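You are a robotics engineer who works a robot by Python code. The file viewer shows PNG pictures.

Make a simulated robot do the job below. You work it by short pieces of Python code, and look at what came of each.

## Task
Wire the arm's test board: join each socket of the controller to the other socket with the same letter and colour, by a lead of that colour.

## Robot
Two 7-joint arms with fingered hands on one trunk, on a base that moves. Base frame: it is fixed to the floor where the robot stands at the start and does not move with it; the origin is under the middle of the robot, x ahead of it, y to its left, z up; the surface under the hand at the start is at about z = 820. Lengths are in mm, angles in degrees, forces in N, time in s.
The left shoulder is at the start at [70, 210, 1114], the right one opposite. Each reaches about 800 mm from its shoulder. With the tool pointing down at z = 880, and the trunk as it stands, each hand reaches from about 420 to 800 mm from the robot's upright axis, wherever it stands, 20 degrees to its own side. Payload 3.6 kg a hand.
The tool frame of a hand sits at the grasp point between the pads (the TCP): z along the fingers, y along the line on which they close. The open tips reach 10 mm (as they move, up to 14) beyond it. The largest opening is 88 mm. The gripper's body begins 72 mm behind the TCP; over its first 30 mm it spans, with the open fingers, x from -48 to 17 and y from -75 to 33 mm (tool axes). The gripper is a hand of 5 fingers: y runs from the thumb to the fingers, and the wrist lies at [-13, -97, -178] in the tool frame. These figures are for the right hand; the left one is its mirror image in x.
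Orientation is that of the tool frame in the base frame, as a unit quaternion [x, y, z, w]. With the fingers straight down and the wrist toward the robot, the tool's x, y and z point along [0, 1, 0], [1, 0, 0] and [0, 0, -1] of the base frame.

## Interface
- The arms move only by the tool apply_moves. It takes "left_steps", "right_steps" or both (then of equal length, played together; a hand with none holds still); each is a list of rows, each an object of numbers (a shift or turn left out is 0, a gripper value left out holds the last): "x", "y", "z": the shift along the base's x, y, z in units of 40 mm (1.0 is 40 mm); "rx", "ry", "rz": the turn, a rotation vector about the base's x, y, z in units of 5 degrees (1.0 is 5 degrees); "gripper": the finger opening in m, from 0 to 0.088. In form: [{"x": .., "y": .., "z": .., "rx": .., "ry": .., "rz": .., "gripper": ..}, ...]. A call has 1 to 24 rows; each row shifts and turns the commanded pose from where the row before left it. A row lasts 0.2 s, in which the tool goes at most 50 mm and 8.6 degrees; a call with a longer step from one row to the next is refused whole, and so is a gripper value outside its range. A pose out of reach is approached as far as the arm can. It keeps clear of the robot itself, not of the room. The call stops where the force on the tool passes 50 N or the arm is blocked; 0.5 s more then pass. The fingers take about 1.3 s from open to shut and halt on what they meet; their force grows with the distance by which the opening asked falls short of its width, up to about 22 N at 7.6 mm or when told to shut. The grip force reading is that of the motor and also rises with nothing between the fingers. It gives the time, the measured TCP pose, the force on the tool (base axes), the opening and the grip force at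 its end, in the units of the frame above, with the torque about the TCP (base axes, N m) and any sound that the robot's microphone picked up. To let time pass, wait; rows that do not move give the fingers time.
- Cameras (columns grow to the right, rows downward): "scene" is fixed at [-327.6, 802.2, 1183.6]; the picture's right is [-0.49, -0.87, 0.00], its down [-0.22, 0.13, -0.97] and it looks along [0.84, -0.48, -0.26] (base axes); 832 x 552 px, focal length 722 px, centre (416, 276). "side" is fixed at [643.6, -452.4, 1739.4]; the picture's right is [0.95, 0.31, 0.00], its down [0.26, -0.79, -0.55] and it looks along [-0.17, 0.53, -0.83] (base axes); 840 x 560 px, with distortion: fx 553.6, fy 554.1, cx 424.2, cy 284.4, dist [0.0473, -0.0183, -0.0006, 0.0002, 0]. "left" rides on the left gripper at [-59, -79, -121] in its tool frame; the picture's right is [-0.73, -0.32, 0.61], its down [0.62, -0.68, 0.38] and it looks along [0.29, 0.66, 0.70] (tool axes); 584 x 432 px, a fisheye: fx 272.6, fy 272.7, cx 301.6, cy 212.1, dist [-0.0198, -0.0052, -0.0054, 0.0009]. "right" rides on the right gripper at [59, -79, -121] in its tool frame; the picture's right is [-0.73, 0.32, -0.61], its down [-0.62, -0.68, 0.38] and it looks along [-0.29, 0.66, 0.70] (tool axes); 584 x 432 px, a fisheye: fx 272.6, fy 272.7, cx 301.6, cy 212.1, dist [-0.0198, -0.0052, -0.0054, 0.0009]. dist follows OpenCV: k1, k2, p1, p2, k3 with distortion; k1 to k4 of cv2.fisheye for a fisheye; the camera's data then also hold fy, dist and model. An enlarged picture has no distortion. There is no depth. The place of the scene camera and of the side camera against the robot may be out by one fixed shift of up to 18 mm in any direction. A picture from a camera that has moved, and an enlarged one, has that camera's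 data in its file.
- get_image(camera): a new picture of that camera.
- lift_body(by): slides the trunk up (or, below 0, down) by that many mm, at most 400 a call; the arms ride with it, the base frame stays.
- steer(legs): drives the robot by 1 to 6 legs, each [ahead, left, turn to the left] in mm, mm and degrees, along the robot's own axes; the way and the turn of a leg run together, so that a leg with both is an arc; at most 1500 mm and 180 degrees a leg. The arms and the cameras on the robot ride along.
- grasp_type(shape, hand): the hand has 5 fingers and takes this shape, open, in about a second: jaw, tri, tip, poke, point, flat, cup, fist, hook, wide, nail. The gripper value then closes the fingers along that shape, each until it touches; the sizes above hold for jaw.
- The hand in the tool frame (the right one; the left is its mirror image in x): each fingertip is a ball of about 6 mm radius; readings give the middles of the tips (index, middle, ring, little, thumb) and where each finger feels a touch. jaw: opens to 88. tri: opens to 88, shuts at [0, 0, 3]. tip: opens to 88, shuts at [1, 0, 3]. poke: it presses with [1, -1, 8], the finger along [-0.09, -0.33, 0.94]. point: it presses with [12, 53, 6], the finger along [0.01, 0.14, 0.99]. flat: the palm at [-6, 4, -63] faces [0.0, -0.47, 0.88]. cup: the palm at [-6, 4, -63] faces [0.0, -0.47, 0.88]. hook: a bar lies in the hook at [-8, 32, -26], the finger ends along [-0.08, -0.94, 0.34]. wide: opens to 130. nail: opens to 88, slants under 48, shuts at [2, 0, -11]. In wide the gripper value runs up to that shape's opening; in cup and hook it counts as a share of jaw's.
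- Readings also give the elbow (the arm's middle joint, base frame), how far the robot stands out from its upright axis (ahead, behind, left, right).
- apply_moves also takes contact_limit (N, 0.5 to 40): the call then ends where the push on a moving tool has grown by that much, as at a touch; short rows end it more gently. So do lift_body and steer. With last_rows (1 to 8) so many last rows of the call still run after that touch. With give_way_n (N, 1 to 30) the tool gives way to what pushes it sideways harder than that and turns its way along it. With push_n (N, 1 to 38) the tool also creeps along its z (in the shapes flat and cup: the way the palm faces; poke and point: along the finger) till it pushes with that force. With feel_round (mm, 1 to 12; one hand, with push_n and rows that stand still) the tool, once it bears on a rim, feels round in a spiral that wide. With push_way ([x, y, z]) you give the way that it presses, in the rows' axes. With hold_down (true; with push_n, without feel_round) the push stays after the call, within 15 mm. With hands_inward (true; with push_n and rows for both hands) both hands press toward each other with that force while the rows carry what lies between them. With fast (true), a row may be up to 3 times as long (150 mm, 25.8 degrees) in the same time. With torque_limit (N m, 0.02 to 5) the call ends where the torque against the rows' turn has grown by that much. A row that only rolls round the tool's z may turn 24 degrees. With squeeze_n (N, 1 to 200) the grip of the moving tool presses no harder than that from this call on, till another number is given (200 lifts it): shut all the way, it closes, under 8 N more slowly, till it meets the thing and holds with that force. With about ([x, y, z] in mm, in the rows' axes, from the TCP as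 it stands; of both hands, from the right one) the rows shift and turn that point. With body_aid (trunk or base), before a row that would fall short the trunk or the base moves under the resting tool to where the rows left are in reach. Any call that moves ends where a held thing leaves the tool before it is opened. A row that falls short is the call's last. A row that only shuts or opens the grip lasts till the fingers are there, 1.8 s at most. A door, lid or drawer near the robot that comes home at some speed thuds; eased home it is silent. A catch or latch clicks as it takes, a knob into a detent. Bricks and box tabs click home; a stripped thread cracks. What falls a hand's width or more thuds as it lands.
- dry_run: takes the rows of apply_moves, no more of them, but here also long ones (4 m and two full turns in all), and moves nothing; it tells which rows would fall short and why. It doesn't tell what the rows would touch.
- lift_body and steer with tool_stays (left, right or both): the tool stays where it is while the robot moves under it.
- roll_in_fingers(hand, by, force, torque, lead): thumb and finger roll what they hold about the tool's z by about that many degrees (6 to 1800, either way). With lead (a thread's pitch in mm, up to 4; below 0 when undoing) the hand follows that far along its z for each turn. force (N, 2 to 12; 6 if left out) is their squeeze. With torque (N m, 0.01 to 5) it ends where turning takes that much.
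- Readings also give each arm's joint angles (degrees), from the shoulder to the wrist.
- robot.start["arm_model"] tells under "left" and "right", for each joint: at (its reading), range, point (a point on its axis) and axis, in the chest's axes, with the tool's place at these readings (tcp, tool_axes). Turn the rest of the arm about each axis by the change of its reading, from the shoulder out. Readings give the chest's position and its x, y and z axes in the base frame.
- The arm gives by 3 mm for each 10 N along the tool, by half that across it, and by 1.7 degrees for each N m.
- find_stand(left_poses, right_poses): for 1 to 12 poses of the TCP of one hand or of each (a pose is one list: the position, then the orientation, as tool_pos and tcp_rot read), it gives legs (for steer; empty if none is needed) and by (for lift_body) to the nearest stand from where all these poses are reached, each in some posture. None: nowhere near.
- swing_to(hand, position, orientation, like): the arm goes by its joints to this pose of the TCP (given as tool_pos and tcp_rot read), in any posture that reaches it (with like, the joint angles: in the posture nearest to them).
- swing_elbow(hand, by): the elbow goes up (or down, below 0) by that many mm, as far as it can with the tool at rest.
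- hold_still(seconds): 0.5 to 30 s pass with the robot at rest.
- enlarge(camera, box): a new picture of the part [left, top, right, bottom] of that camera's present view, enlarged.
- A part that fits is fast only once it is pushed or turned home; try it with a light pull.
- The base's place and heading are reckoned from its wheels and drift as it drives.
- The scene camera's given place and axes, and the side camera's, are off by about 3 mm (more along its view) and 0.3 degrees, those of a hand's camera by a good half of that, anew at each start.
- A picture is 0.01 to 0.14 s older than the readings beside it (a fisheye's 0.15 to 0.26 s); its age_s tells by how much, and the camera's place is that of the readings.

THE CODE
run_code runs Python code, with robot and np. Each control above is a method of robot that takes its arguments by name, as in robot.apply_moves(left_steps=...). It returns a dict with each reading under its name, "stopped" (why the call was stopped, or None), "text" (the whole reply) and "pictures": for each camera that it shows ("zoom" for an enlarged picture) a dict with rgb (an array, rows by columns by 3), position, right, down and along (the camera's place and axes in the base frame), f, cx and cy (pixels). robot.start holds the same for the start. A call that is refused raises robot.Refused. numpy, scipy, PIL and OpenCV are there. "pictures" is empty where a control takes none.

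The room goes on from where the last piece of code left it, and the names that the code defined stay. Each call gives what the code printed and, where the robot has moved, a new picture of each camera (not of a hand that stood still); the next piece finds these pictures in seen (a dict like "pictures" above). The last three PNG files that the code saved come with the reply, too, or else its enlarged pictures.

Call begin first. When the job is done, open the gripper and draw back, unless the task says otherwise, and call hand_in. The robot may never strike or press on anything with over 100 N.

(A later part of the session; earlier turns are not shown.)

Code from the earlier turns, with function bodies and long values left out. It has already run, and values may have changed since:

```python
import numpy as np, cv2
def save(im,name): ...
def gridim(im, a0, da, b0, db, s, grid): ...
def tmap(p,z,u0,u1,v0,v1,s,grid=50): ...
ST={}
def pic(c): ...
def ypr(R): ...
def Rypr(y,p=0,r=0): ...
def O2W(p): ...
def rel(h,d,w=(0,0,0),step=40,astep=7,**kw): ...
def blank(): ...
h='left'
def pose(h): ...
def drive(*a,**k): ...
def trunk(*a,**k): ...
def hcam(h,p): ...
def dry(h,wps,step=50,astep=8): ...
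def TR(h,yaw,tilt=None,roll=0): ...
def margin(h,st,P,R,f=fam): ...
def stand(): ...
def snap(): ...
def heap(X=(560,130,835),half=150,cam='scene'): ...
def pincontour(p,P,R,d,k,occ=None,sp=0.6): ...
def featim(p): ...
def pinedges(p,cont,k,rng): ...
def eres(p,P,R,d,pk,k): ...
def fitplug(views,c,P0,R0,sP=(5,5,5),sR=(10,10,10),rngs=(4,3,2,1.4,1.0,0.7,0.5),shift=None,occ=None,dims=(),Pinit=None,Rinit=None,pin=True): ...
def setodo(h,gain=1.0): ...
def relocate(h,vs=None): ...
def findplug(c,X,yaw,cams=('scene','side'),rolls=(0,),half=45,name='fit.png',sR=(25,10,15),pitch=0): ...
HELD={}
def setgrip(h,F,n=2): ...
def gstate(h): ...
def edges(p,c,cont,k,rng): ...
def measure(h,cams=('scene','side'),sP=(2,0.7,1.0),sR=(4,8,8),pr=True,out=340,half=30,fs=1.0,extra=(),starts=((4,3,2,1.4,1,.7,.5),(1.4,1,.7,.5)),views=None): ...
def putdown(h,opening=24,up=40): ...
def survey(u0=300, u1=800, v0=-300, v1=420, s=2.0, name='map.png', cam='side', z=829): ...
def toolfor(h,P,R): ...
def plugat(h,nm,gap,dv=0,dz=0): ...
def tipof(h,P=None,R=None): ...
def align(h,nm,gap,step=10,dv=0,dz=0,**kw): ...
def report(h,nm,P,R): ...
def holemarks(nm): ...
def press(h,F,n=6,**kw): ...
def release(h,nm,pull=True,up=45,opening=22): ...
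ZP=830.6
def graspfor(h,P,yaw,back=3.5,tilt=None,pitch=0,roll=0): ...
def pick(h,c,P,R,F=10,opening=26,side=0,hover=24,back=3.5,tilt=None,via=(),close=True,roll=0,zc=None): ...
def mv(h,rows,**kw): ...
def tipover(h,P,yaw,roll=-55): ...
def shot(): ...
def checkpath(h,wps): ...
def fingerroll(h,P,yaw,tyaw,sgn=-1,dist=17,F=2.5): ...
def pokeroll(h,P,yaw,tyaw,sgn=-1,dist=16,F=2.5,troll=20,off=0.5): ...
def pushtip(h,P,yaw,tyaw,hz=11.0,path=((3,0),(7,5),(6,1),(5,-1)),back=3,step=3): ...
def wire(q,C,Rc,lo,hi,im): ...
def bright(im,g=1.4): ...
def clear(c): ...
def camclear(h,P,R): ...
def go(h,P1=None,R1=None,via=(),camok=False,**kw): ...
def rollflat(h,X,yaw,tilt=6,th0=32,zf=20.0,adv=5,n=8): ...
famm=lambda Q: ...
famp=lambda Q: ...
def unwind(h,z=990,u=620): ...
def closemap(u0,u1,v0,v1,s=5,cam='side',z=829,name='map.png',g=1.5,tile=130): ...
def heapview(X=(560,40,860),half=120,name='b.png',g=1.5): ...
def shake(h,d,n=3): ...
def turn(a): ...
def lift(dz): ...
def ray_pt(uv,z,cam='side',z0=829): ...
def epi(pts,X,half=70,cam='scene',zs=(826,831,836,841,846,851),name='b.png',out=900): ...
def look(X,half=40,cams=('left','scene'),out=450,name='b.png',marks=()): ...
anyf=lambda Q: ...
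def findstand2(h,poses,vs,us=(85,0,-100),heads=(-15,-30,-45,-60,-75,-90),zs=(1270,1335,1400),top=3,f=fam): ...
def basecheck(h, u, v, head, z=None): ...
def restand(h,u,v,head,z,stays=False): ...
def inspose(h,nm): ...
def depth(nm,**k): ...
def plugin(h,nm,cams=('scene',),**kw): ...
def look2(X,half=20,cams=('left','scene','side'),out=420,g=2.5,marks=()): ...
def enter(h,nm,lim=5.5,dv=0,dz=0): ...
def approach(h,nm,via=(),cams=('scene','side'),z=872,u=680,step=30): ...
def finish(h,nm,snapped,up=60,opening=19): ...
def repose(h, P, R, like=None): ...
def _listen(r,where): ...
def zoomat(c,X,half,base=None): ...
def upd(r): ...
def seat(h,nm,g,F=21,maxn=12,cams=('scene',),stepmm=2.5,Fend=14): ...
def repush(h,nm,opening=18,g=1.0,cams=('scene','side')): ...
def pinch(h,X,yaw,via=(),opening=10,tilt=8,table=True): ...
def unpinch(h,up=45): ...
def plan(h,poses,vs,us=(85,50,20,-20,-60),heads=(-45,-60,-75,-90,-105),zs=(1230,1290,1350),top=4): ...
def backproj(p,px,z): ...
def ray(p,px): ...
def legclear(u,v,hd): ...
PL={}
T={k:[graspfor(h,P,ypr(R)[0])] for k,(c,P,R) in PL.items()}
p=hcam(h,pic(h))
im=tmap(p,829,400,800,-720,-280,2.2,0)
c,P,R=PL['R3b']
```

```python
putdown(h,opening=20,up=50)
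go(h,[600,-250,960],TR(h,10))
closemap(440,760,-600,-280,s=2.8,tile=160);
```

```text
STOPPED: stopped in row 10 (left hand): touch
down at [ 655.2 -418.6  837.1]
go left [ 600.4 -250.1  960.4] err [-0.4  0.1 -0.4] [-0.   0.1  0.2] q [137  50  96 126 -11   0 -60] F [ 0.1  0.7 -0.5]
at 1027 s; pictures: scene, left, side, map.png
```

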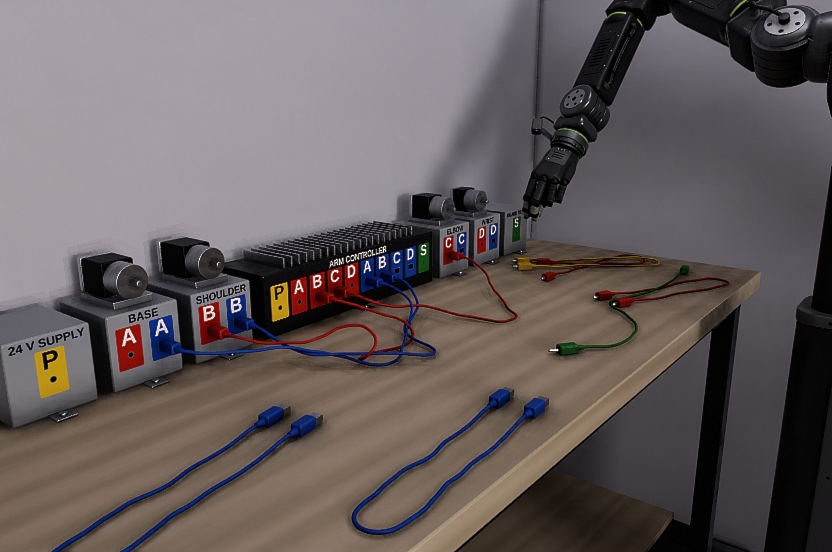

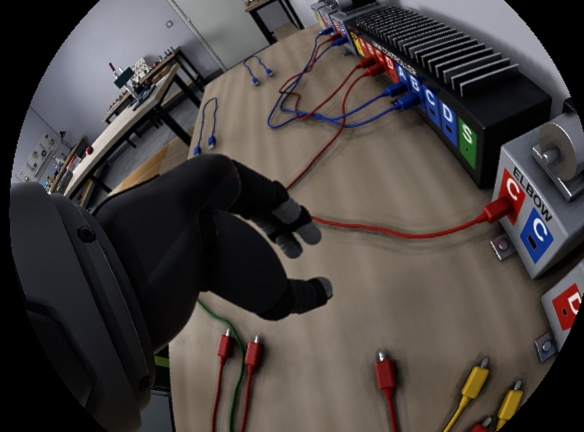

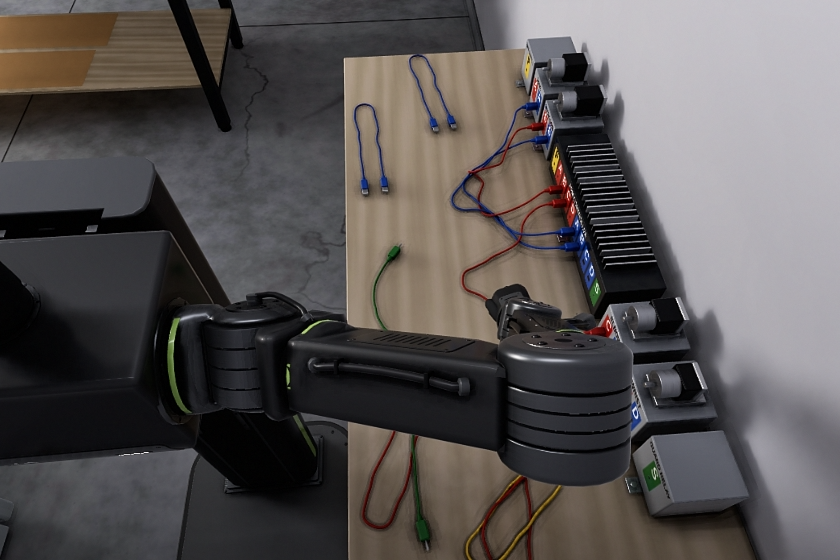

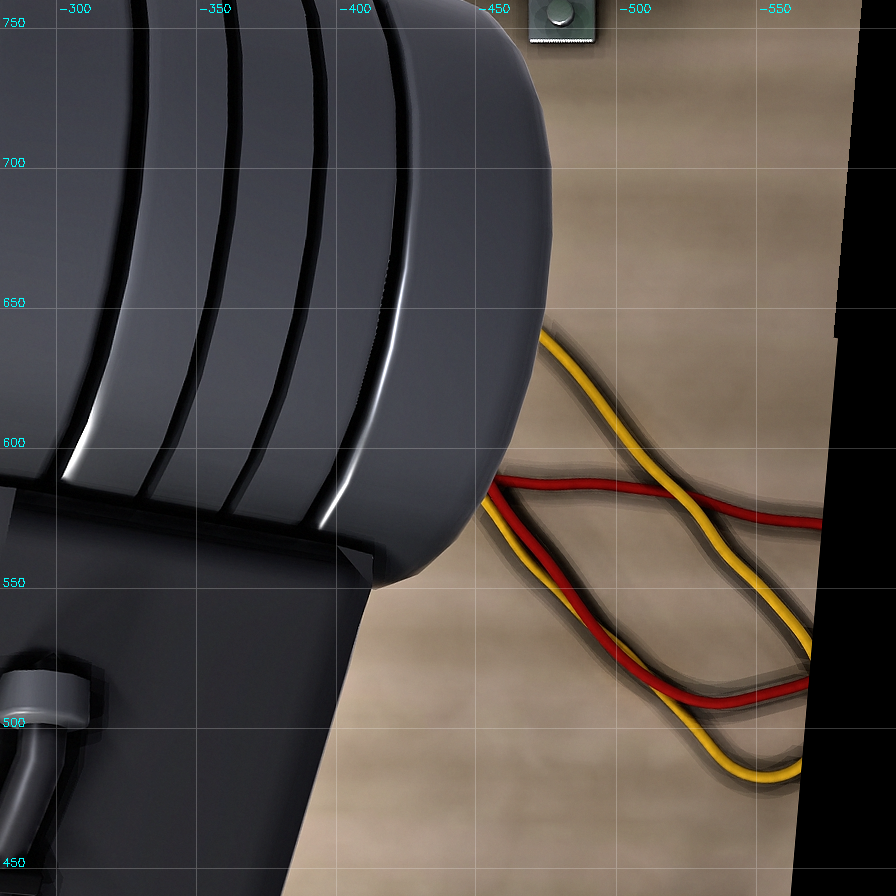

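```python
P=np.array([679.5,-357.5,829.4]); R=Rypr(44)
pick(h,'y',P,R,F=10,opening=25,back=4.5,via=[([660,-340,900],TR(h,35))])
rel(h,[-5,5,35],step=8)
go(h,[610,-385,1060],TR(h,10),via=[([635,-345,940],TR(h,30))],step=15)
look([600,-460,890],half=150,cams=('scene',),out=700);
```

```text
hover fit [-1.3 -1.7  0.1] [44.8  0.3 -1.5] [(0, 64, 31, 103)]
STOPPED: stopped in row 7 (left hand): touch
touch z 837.1 ['left_touch: [-, [11.4, 16.5, 9.9], -, -, -]']
low fit [ 0.4 -0.2  0.6] [(0, 88, 24, 126)]
t 1034.7 w 8.6 F 9.4 [[-7.0, 9.6, 4.2], [7.6, 10.3, 3.3], [0.2, -13.1, 2.5]] ['[[-7.5, 4.9, 4.4], [7.7, 5.8, 3.3], -, -, [-0.1, -9.5, 3.6]]']
go left [ 610.7 -383.6 1060.4] err [-0.7 -1.4 -0.4] [ 0.1 -0.  -0.1] q [140  21 102 126  -8  29 -57] F [-0.  -0.1 -0.6]
at 1040 s; pictures: scene, left, side, fit.png, b.png
```

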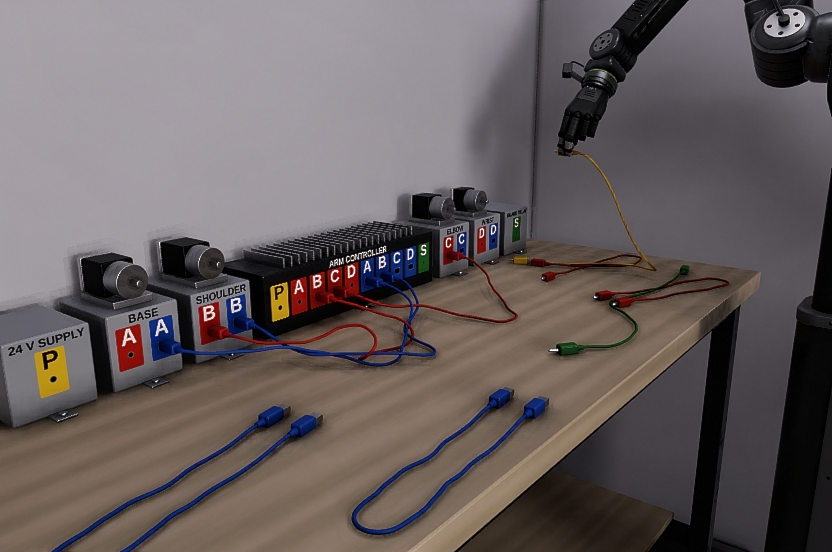

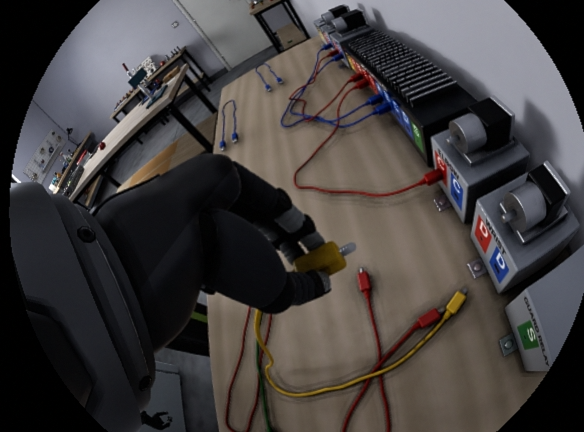

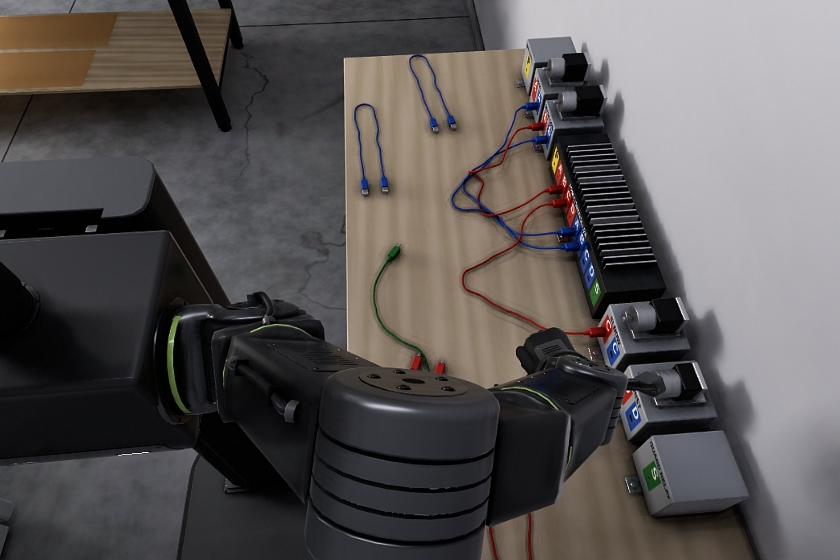

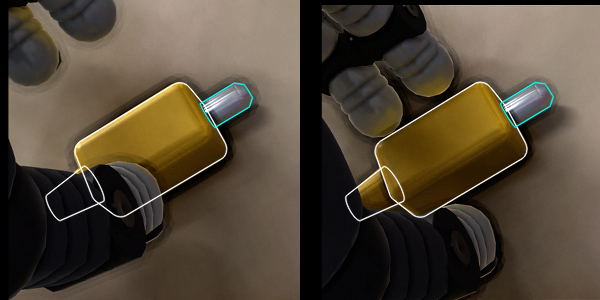

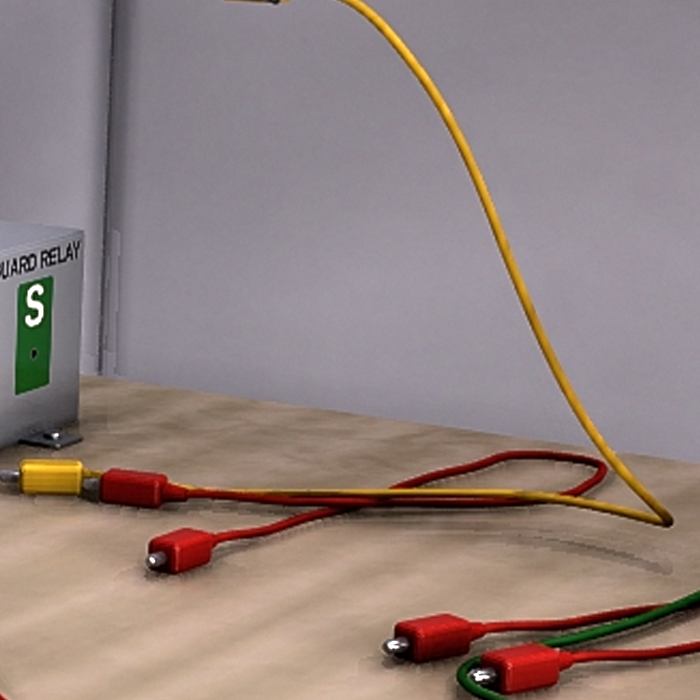

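```python
print('elbow',O2W(ST[h+'_elbow']).round(0))
go(h,[650,-400,1130],TR(h,-25),step=20)
restand(h,30,-150,-90,1232,stays=True); print('elbow',O2W(ST[h+'_elbow']).round(0),ST[h+'_joint angles'])
trunk(1395); print(pose(h)[0].round(0),'elbow',O2W(ST[h+'_elbow']).round(0))
print(dry(h,[([660,-380,1490],TR(h,-40))]))
look([650,-430,900],half=150,cams=('scene',),out=600);
```

```text
elbow [ 409. -590. 1442.]
go left [ 649.2 -400.7 1130.5] err [ 0.8  0.7 -0.5] [ 0.1  0.  -0. ] q [154  12  94 129 -25  17 -79] F [-1.2 -0.1 -0.3]
drive None [  32.  -152.2  -90.1]
stand [  32. -152.  -90. 1234.] hand [ 651. -405. 1130.]
elbow [ 319. -426. 1459.] [140.9, 9.9, 117.1, 105.1, -12.5, 41.9, -69.0]
trunk None 1393.6
[ 650. -406. 1296.] elbow [ 321. -422. 1625.]
every row is in reach [4 rows]
at 1051 s; pictures: scene, right, left, side, b.png
```

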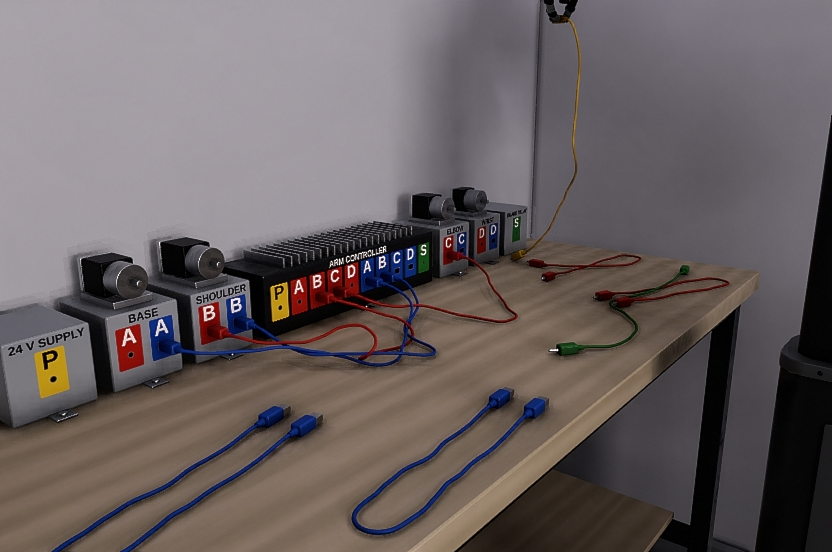

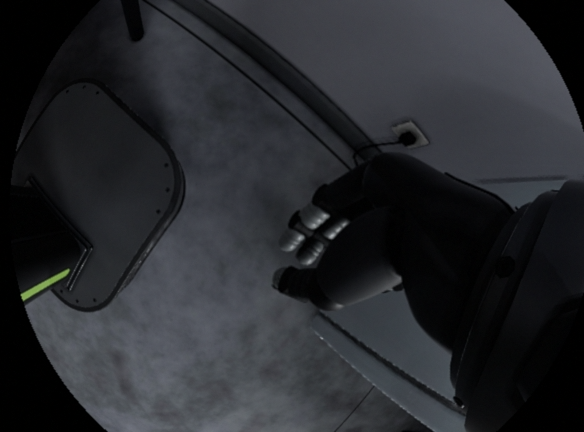

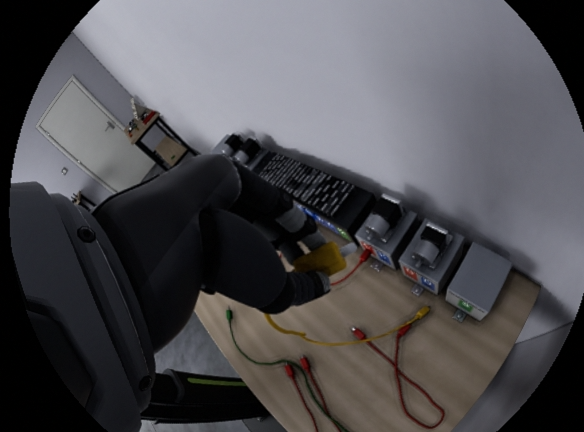

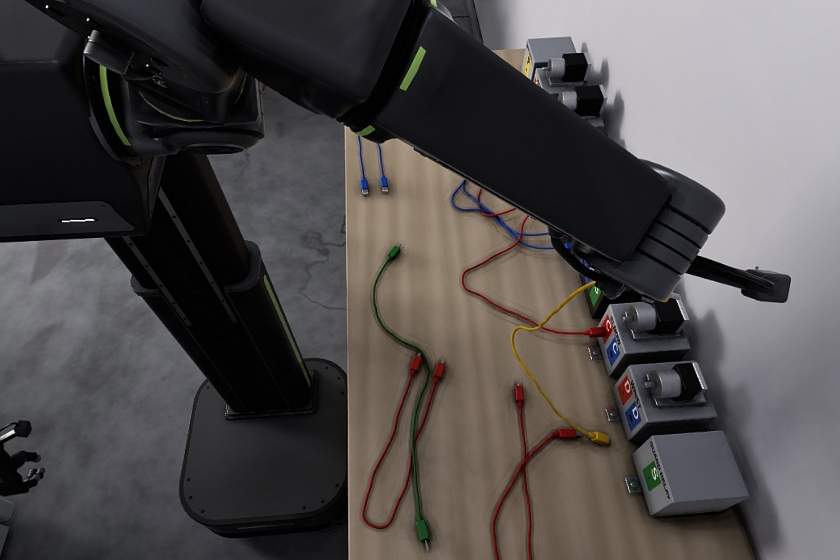

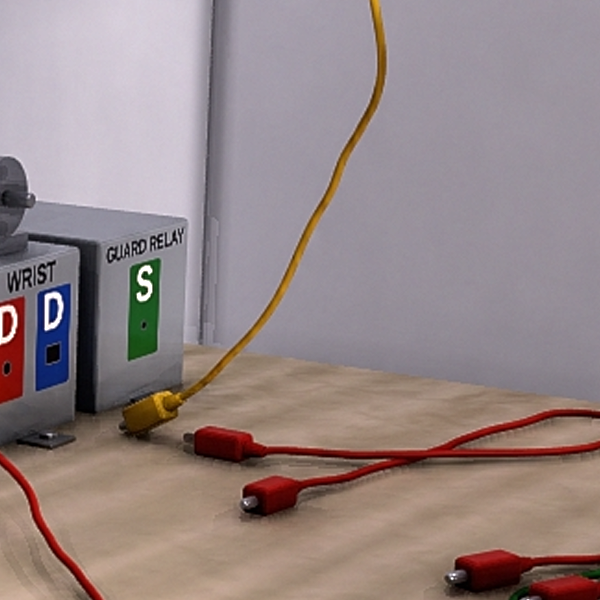

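```python
go(h,[640,-340,1450],TR(h,-35),step=15); print('elbow',O2W(ST[h+'_elbow']).round(0))
mv(h,[{}]*3)
look([640,-350,900],half=150,cams=('scene',),out=600);
```

```text
go left [ 640.4 -339.  1450.8] err [-0.4 -1.  -0.8] [0.1 0.1 0. ] q [160  -1 104 105 -17  50 -93] F [ 0.2 -0.1 -0.9]
elbow [ 264. -337. 1688.]
at 1055 s; pictures: scene, left, side, b.png
```

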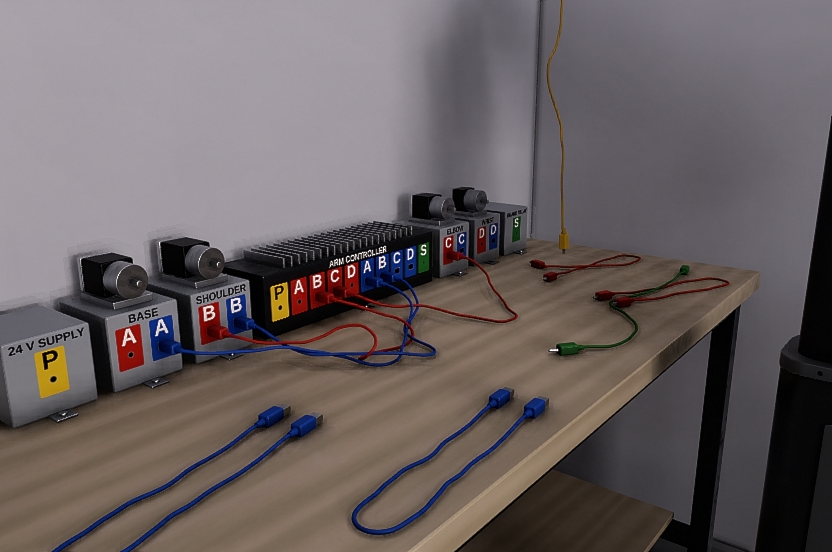

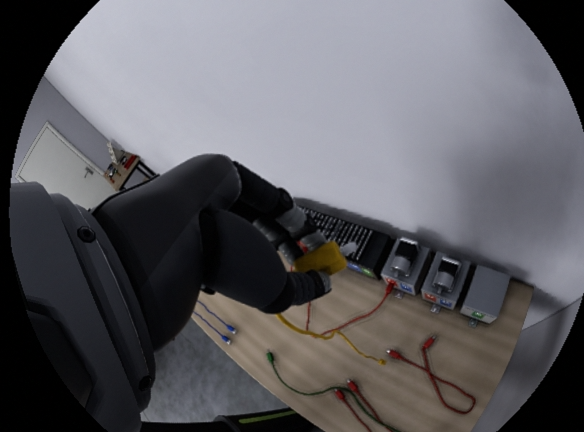

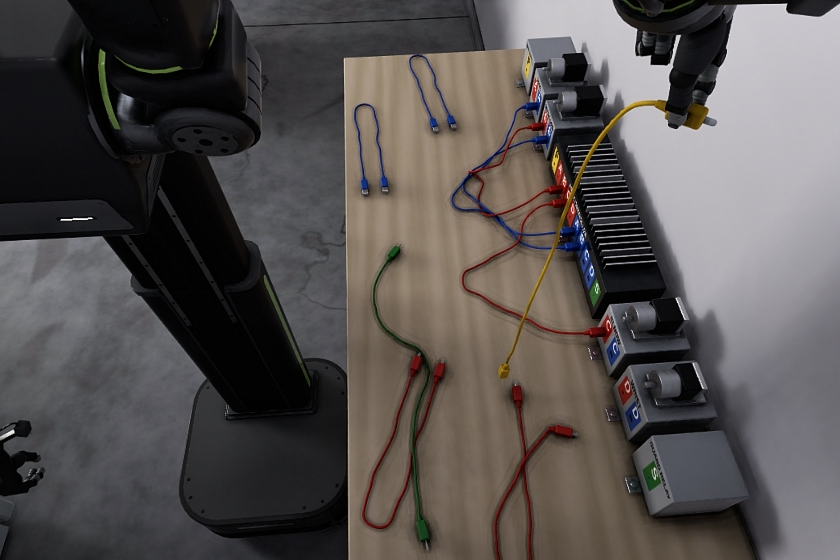

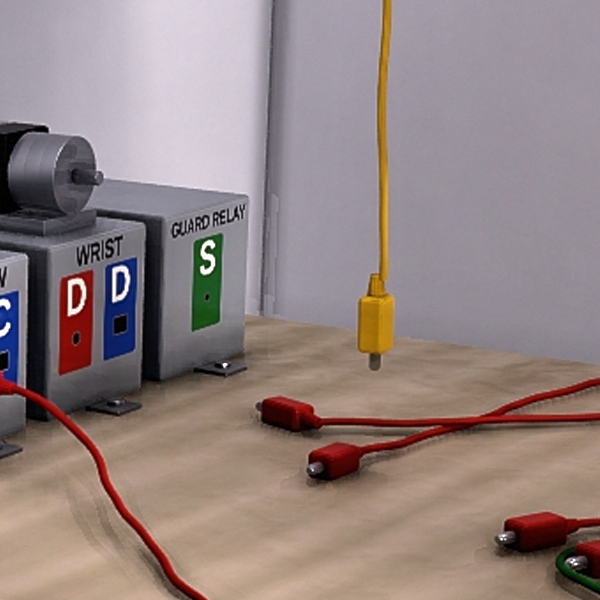

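```python
restand(h,-55,215,-90,1397); mv(h,[{}]*3)
a=look([490,70,880],half=120,cams=('scene','side'),out=400,name=None)
lift(-48); u,v,hd,z=stand(); drive(u-35,v+90,hd); lift(-65)
b=look([490,70,860],half=120,cams=('scene','side'),out=400,name=None); save(np.vstack([a,b]),'b.png'); print(stand(),pose(h)[0])
```

```text
drive None [-52.9 211.6 -90.3]
stand [ -53.  212.  -90. 1401.] hand [ 556.   24. 1450.]
trunk None 1347.3
drive None [-89.  296.4 -90. ]
trunk None 1284.9
(np.float64(-89.12974992843574), np.float64(296.3977931777269), np.float64(-90.03921119496634), np.float64(1289.5747934726442)) [ 520.56  116.91 1339.07]
at 1068 s; pictures: scene, right, left, side, b.png
```

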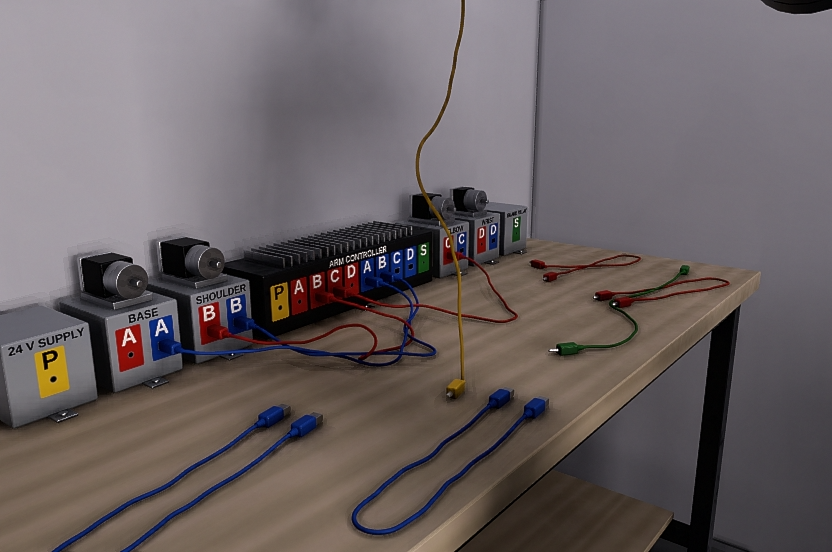

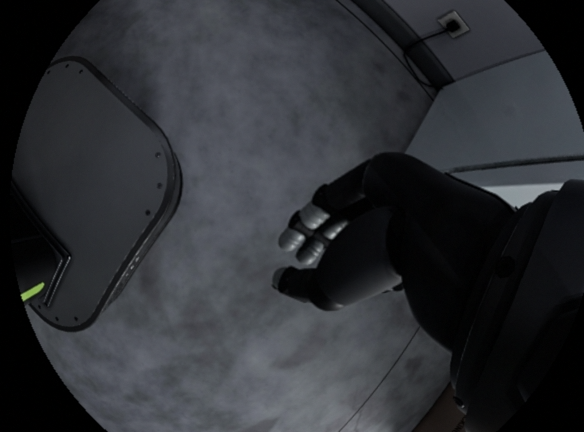

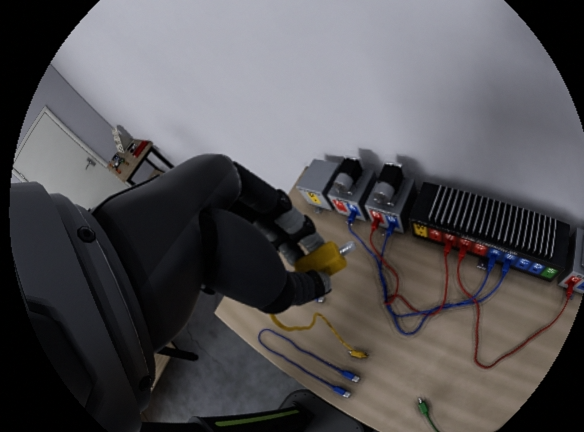

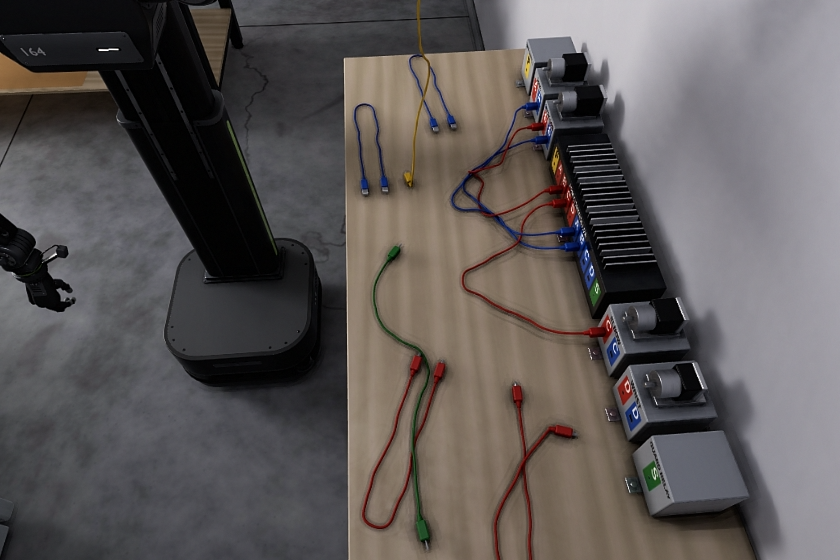

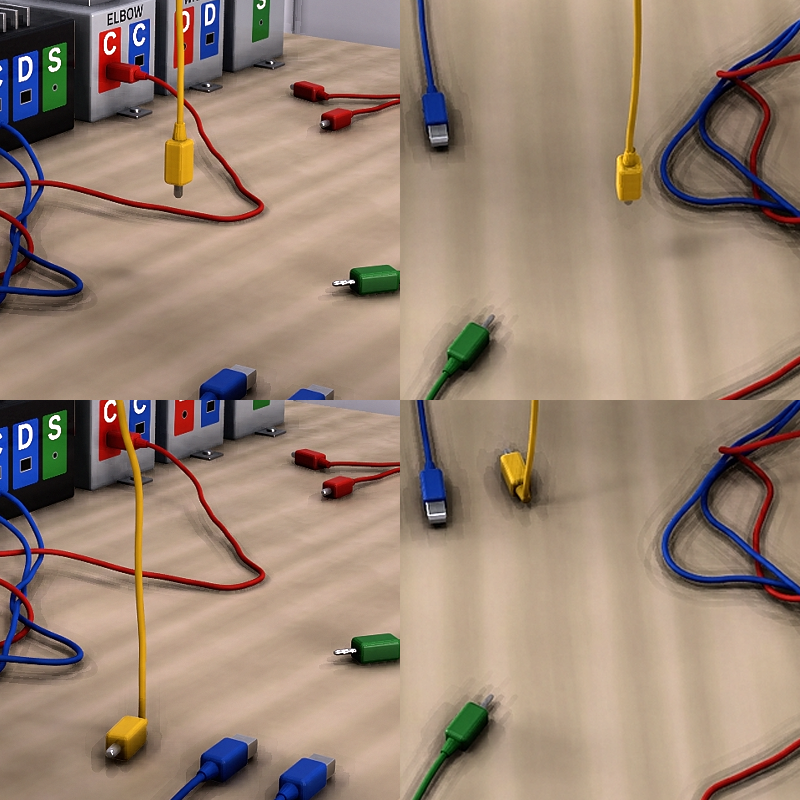

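```python
import inspect
print(pose('left')); print(stand()); print(HELD if 'HELD' in globals() else None)
import os
print(sorted(os.listdir('/workdir'))[:200])
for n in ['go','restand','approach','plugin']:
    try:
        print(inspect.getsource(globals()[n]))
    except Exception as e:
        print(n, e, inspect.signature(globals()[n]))
```

```text
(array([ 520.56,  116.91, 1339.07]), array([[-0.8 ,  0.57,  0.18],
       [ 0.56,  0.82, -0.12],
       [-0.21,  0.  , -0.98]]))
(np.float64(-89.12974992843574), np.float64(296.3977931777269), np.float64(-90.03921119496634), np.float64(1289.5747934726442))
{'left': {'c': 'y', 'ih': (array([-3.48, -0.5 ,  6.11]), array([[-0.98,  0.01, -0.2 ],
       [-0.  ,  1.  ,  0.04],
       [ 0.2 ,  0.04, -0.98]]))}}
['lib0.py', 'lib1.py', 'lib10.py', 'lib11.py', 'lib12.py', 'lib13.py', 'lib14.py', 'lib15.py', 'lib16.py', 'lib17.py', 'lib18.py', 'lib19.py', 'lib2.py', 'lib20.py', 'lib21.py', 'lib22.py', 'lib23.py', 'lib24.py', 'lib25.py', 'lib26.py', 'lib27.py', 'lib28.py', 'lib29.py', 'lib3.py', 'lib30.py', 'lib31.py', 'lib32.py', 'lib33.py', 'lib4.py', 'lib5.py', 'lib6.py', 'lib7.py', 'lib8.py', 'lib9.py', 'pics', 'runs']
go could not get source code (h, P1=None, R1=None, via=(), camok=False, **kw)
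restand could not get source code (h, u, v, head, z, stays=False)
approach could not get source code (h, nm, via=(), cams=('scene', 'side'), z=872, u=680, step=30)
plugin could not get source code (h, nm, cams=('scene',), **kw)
at 1068 s; pictures: none, as the robot has not moved
```

```python
import ast, re
def src(name):
    out=None
    for i in range(0,60):
        p=f'/workdir/lib{i}.py'
        if not os.path.exists(p): continue
        s=open(p).read()
        try: t=ast.parse(s)
        except Exception: continue
        for nd in t.body:
            if isinstance(nd,ast.FunctionDef) and nd.name==name:
                out=(i,ast.get_source_segment(s,nd))
    return out
def show(*names):
    for n in names:
        r=src(n)
        print('#',n, r[0] if r else None); 
        if r: print(r[1])
show('go','restand','approach','plugin','enter','seat','finish')
```

```text
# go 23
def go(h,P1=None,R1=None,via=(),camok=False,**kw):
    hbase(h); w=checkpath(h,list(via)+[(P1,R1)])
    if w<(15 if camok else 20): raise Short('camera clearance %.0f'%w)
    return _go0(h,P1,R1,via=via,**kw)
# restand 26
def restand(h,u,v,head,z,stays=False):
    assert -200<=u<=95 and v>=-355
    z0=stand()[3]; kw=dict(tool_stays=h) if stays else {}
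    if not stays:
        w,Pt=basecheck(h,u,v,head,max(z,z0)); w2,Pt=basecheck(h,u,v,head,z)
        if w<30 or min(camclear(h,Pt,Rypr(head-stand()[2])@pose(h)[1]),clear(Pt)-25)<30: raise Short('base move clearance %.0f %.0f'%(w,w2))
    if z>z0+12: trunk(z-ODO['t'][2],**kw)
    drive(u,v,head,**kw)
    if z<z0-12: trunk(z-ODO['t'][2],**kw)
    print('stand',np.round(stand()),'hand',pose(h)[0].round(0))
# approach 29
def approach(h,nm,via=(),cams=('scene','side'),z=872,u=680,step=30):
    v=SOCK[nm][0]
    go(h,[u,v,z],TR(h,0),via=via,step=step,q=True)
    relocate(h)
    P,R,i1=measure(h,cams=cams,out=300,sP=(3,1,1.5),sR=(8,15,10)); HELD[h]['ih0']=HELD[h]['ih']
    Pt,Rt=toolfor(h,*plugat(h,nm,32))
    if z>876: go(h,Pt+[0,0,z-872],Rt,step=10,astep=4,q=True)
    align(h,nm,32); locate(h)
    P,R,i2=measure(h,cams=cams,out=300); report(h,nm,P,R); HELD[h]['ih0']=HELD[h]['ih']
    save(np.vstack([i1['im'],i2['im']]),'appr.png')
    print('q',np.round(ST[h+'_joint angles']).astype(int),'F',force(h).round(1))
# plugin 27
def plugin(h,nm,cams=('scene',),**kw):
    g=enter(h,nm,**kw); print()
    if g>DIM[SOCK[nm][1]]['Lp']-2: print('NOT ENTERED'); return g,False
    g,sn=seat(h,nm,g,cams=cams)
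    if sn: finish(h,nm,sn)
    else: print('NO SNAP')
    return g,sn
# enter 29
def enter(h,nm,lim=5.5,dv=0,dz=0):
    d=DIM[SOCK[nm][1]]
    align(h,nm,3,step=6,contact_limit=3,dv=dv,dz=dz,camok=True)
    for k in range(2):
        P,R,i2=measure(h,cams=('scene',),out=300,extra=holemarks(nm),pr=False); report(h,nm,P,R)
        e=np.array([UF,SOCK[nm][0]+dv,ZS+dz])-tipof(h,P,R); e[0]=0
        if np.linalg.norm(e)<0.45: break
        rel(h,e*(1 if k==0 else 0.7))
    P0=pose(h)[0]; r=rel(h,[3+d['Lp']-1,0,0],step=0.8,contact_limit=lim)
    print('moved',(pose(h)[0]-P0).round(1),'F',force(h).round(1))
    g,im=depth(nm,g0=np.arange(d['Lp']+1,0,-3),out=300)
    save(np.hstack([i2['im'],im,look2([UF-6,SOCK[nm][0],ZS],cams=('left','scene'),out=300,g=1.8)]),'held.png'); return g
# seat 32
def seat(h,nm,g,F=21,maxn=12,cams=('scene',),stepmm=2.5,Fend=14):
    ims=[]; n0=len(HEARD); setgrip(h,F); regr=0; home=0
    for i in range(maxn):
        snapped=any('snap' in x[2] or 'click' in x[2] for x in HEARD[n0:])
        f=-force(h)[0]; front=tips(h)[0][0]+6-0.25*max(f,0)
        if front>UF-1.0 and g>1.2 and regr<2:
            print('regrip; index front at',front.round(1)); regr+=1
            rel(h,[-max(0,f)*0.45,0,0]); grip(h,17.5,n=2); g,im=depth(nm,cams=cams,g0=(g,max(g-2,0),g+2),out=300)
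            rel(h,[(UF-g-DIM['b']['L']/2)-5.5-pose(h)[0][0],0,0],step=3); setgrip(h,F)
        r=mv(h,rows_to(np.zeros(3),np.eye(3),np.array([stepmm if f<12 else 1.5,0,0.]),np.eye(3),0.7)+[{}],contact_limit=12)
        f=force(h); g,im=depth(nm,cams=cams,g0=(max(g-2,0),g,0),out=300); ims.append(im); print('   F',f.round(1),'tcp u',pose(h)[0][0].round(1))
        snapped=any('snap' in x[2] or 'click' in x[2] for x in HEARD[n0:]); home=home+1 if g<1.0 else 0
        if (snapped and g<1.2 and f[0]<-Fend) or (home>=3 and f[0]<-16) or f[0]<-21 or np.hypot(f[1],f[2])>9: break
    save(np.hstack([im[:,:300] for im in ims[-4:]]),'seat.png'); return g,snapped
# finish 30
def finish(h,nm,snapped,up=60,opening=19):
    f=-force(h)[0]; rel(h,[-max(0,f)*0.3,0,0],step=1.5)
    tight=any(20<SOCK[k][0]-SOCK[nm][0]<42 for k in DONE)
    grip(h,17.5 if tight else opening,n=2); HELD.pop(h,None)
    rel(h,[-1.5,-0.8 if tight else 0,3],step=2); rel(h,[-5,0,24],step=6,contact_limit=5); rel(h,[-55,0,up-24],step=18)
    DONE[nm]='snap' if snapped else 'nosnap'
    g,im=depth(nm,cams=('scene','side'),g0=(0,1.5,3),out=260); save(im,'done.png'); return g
at 1068 s; pictures: none, as the robot has not moved
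```

```python
show('pick','putdown','pinch','unpinch','repose','unwind','drive','relocate','measure','survey','closemap','look','findplug')
```

```text
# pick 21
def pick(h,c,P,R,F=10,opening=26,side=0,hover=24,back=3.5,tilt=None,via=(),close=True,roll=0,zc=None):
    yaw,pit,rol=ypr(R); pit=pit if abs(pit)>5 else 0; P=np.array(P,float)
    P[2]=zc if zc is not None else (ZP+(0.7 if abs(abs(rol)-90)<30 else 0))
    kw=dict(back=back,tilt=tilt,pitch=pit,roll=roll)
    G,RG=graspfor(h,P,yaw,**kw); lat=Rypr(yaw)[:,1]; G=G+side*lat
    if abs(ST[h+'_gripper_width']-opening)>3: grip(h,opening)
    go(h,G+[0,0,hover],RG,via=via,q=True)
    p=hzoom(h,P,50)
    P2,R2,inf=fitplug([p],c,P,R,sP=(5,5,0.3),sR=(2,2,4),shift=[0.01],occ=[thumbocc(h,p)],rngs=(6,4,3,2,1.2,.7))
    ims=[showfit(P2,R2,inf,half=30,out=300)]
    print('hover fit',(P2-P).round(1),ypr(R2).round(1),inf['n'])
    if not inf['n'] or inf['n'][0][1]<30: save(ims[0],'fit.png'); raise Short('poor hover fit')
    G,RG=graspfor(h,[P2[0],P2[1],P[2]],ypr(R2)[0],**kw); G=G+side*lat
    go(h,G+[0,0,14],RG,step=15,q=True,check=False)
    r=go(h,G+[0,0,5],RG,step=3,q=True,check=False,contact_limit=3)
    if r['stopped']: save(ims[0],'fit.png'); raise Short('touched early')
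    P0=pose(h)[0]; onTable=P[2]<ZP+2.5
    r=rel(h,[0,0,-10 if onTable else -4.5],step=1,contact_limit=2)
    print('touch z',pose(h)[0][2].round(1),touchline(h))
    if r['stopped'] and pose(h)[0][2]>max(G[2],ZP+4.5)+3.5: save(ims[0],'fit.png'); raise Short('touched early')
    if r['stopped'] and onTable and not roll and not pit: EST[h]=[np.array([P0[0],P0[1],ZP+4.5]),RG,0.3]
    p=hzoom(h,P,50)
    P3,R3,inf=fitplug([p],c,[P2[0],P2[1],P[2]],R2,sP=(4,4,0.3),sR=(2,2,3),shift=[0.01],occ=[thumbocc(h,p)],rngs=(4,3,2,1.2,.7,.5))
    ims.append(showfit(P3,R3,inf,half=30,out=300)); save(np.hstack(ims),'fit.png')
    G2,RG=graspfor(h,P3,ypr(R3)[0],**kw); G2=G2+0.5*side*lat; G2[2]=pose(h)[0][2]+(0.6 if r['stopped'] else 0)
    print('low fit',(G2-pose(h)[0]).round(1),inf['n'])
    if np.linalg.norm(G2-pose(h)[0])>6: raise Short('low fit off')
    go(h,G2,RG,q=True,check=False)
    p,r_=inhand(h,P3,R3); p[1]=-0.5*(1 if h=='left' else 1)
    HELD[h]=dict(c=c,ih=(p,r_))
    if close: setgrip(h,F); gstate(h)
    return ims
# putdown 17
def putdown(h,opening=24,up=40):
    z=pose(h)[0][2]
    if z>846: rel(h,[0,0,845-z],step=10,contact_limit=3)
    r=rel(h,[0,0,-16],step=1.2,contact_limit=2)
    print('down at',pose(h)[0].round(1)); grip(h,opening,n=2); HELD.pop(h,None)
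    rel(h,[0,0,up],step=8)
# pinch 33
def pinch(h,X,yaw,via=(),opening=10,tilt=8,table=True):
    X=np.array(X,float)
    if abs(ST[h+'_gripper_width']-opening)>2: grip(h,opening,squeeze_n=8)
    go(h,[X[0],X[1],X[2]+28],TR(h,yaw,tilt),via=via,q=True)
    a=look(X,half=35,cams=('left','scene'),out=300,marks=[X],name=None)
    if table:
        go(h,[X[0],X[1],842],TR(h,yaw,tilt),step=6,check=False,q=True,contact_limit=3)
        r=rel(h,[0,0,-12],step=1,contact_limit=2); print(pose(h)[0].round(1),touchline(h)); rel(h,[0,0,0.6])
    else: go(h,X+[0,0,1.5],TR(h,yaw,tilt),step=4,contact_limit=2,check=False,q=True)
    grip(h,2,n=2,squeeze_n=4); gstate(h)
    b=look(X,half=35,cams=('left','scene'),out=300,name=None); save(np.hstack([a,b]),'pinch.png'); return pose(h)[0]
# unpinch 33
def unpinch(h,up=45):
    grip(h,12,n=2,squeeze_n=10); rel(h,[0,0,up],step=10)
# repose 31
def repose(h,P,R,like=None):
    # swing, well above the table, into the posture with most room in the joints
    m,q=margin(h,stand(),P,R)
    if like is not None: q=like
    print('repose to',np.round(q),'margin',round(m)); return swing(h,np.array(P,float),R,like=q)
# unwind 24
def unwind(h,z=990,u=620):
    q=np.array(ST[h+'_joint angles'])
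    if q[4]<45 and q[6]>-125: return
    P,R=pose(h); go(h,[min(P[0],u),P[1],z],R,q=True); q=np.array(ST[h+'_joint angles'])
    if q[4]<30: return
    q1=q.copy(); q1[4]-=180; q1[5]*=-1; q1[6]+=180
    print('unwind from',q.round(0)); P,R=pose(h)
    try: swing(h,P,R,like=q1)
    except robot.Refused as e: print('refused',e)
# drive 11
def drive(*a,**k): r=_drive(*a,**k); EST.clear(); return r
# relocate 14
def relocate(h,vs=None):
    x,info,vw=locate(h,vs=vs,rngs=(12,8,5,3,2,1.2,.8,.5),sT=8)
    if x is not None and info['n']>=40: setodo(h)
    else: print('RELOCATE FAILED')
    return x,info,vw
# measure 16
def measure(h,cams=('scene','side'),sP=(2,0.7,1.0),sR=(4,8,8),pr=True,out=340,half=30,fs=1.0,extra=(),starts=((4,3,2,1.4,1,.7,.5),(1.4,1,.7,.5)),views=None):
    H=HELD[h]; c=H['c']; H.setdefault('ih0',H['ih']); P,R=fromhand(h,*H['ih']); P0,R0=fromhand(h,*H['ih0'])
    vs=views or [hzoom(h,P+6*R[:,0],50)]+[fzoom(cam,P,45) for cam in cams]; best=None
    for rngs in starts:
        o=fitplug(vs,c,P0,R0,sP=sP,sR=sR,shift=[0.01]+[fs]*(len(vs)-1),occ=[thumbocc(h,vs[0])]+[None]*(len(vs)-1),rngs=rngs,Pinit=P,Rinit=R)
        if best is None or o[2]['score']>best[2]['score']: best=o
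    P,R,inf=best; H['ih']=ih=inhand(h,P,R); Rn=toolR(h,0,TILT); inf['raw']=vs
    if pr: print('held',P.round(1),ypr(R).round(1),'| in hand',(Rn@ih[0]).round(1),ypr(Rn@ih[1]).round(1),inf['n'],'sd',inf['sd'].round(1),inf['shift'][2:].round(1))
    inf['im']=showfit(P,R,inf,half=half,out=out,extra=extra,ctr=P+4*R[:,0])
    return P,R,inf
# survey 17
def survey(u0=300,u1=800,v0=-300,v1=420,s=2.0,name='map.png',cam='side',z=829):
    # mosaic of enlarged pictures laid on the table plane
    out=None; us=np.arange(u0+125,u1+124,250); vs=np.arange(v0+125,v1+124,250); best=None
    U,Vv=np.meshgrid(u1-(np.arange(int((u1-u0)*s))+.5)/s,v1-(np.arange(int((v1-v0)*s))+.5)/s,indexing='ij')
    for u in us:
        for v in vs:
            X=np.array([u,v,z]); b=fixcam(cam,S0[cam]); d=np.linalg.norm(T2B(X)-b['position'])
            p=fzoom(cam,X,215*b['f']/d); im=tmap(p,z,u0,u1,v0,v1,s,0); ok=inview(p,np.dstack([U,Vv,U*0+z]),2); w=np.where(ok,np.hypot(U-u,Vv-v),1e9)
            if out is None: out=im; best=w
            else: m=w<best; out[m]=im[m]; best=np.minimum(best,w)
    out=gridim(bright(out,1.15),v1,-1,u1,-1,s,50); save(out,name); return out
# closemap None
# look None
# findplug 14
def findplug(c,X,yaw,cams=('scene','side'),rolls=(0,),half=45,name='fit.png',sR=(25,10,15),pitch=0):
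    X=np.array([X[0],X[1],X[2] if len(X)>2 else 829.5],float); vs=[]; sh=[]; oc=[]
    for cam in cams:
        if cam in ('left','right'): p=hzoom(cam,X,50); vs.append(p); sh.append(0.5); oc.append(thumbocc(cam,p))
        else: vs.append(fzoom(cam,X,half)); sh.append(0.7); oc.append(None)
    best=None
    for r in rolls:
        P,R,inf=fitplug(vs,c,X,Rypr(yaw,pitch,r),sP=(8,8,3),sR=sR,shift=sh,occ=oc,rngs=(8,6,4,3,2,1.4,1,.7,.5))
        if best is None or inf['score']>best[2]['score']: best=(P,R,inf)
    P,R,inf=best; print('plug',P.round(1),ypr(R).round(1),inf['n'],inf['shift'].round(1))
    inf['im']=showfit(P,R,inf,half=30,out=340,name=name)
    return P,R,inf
at 1068 s; pictures: none, as the robot has not moved
```

```python
a=robot.get_image(camera='scene')['pictures']['scene']['rgb']; b=robot.get_image(camera='side')['pictures']['side']['rgb']
from PIL import Image
save(a,'sc.png'); save(b,'sd.png')
m=survey(300,850,-150,600,s=1.6)
```

```text
at 1069 s; pictures: sc.png, sd.png, map.png
```

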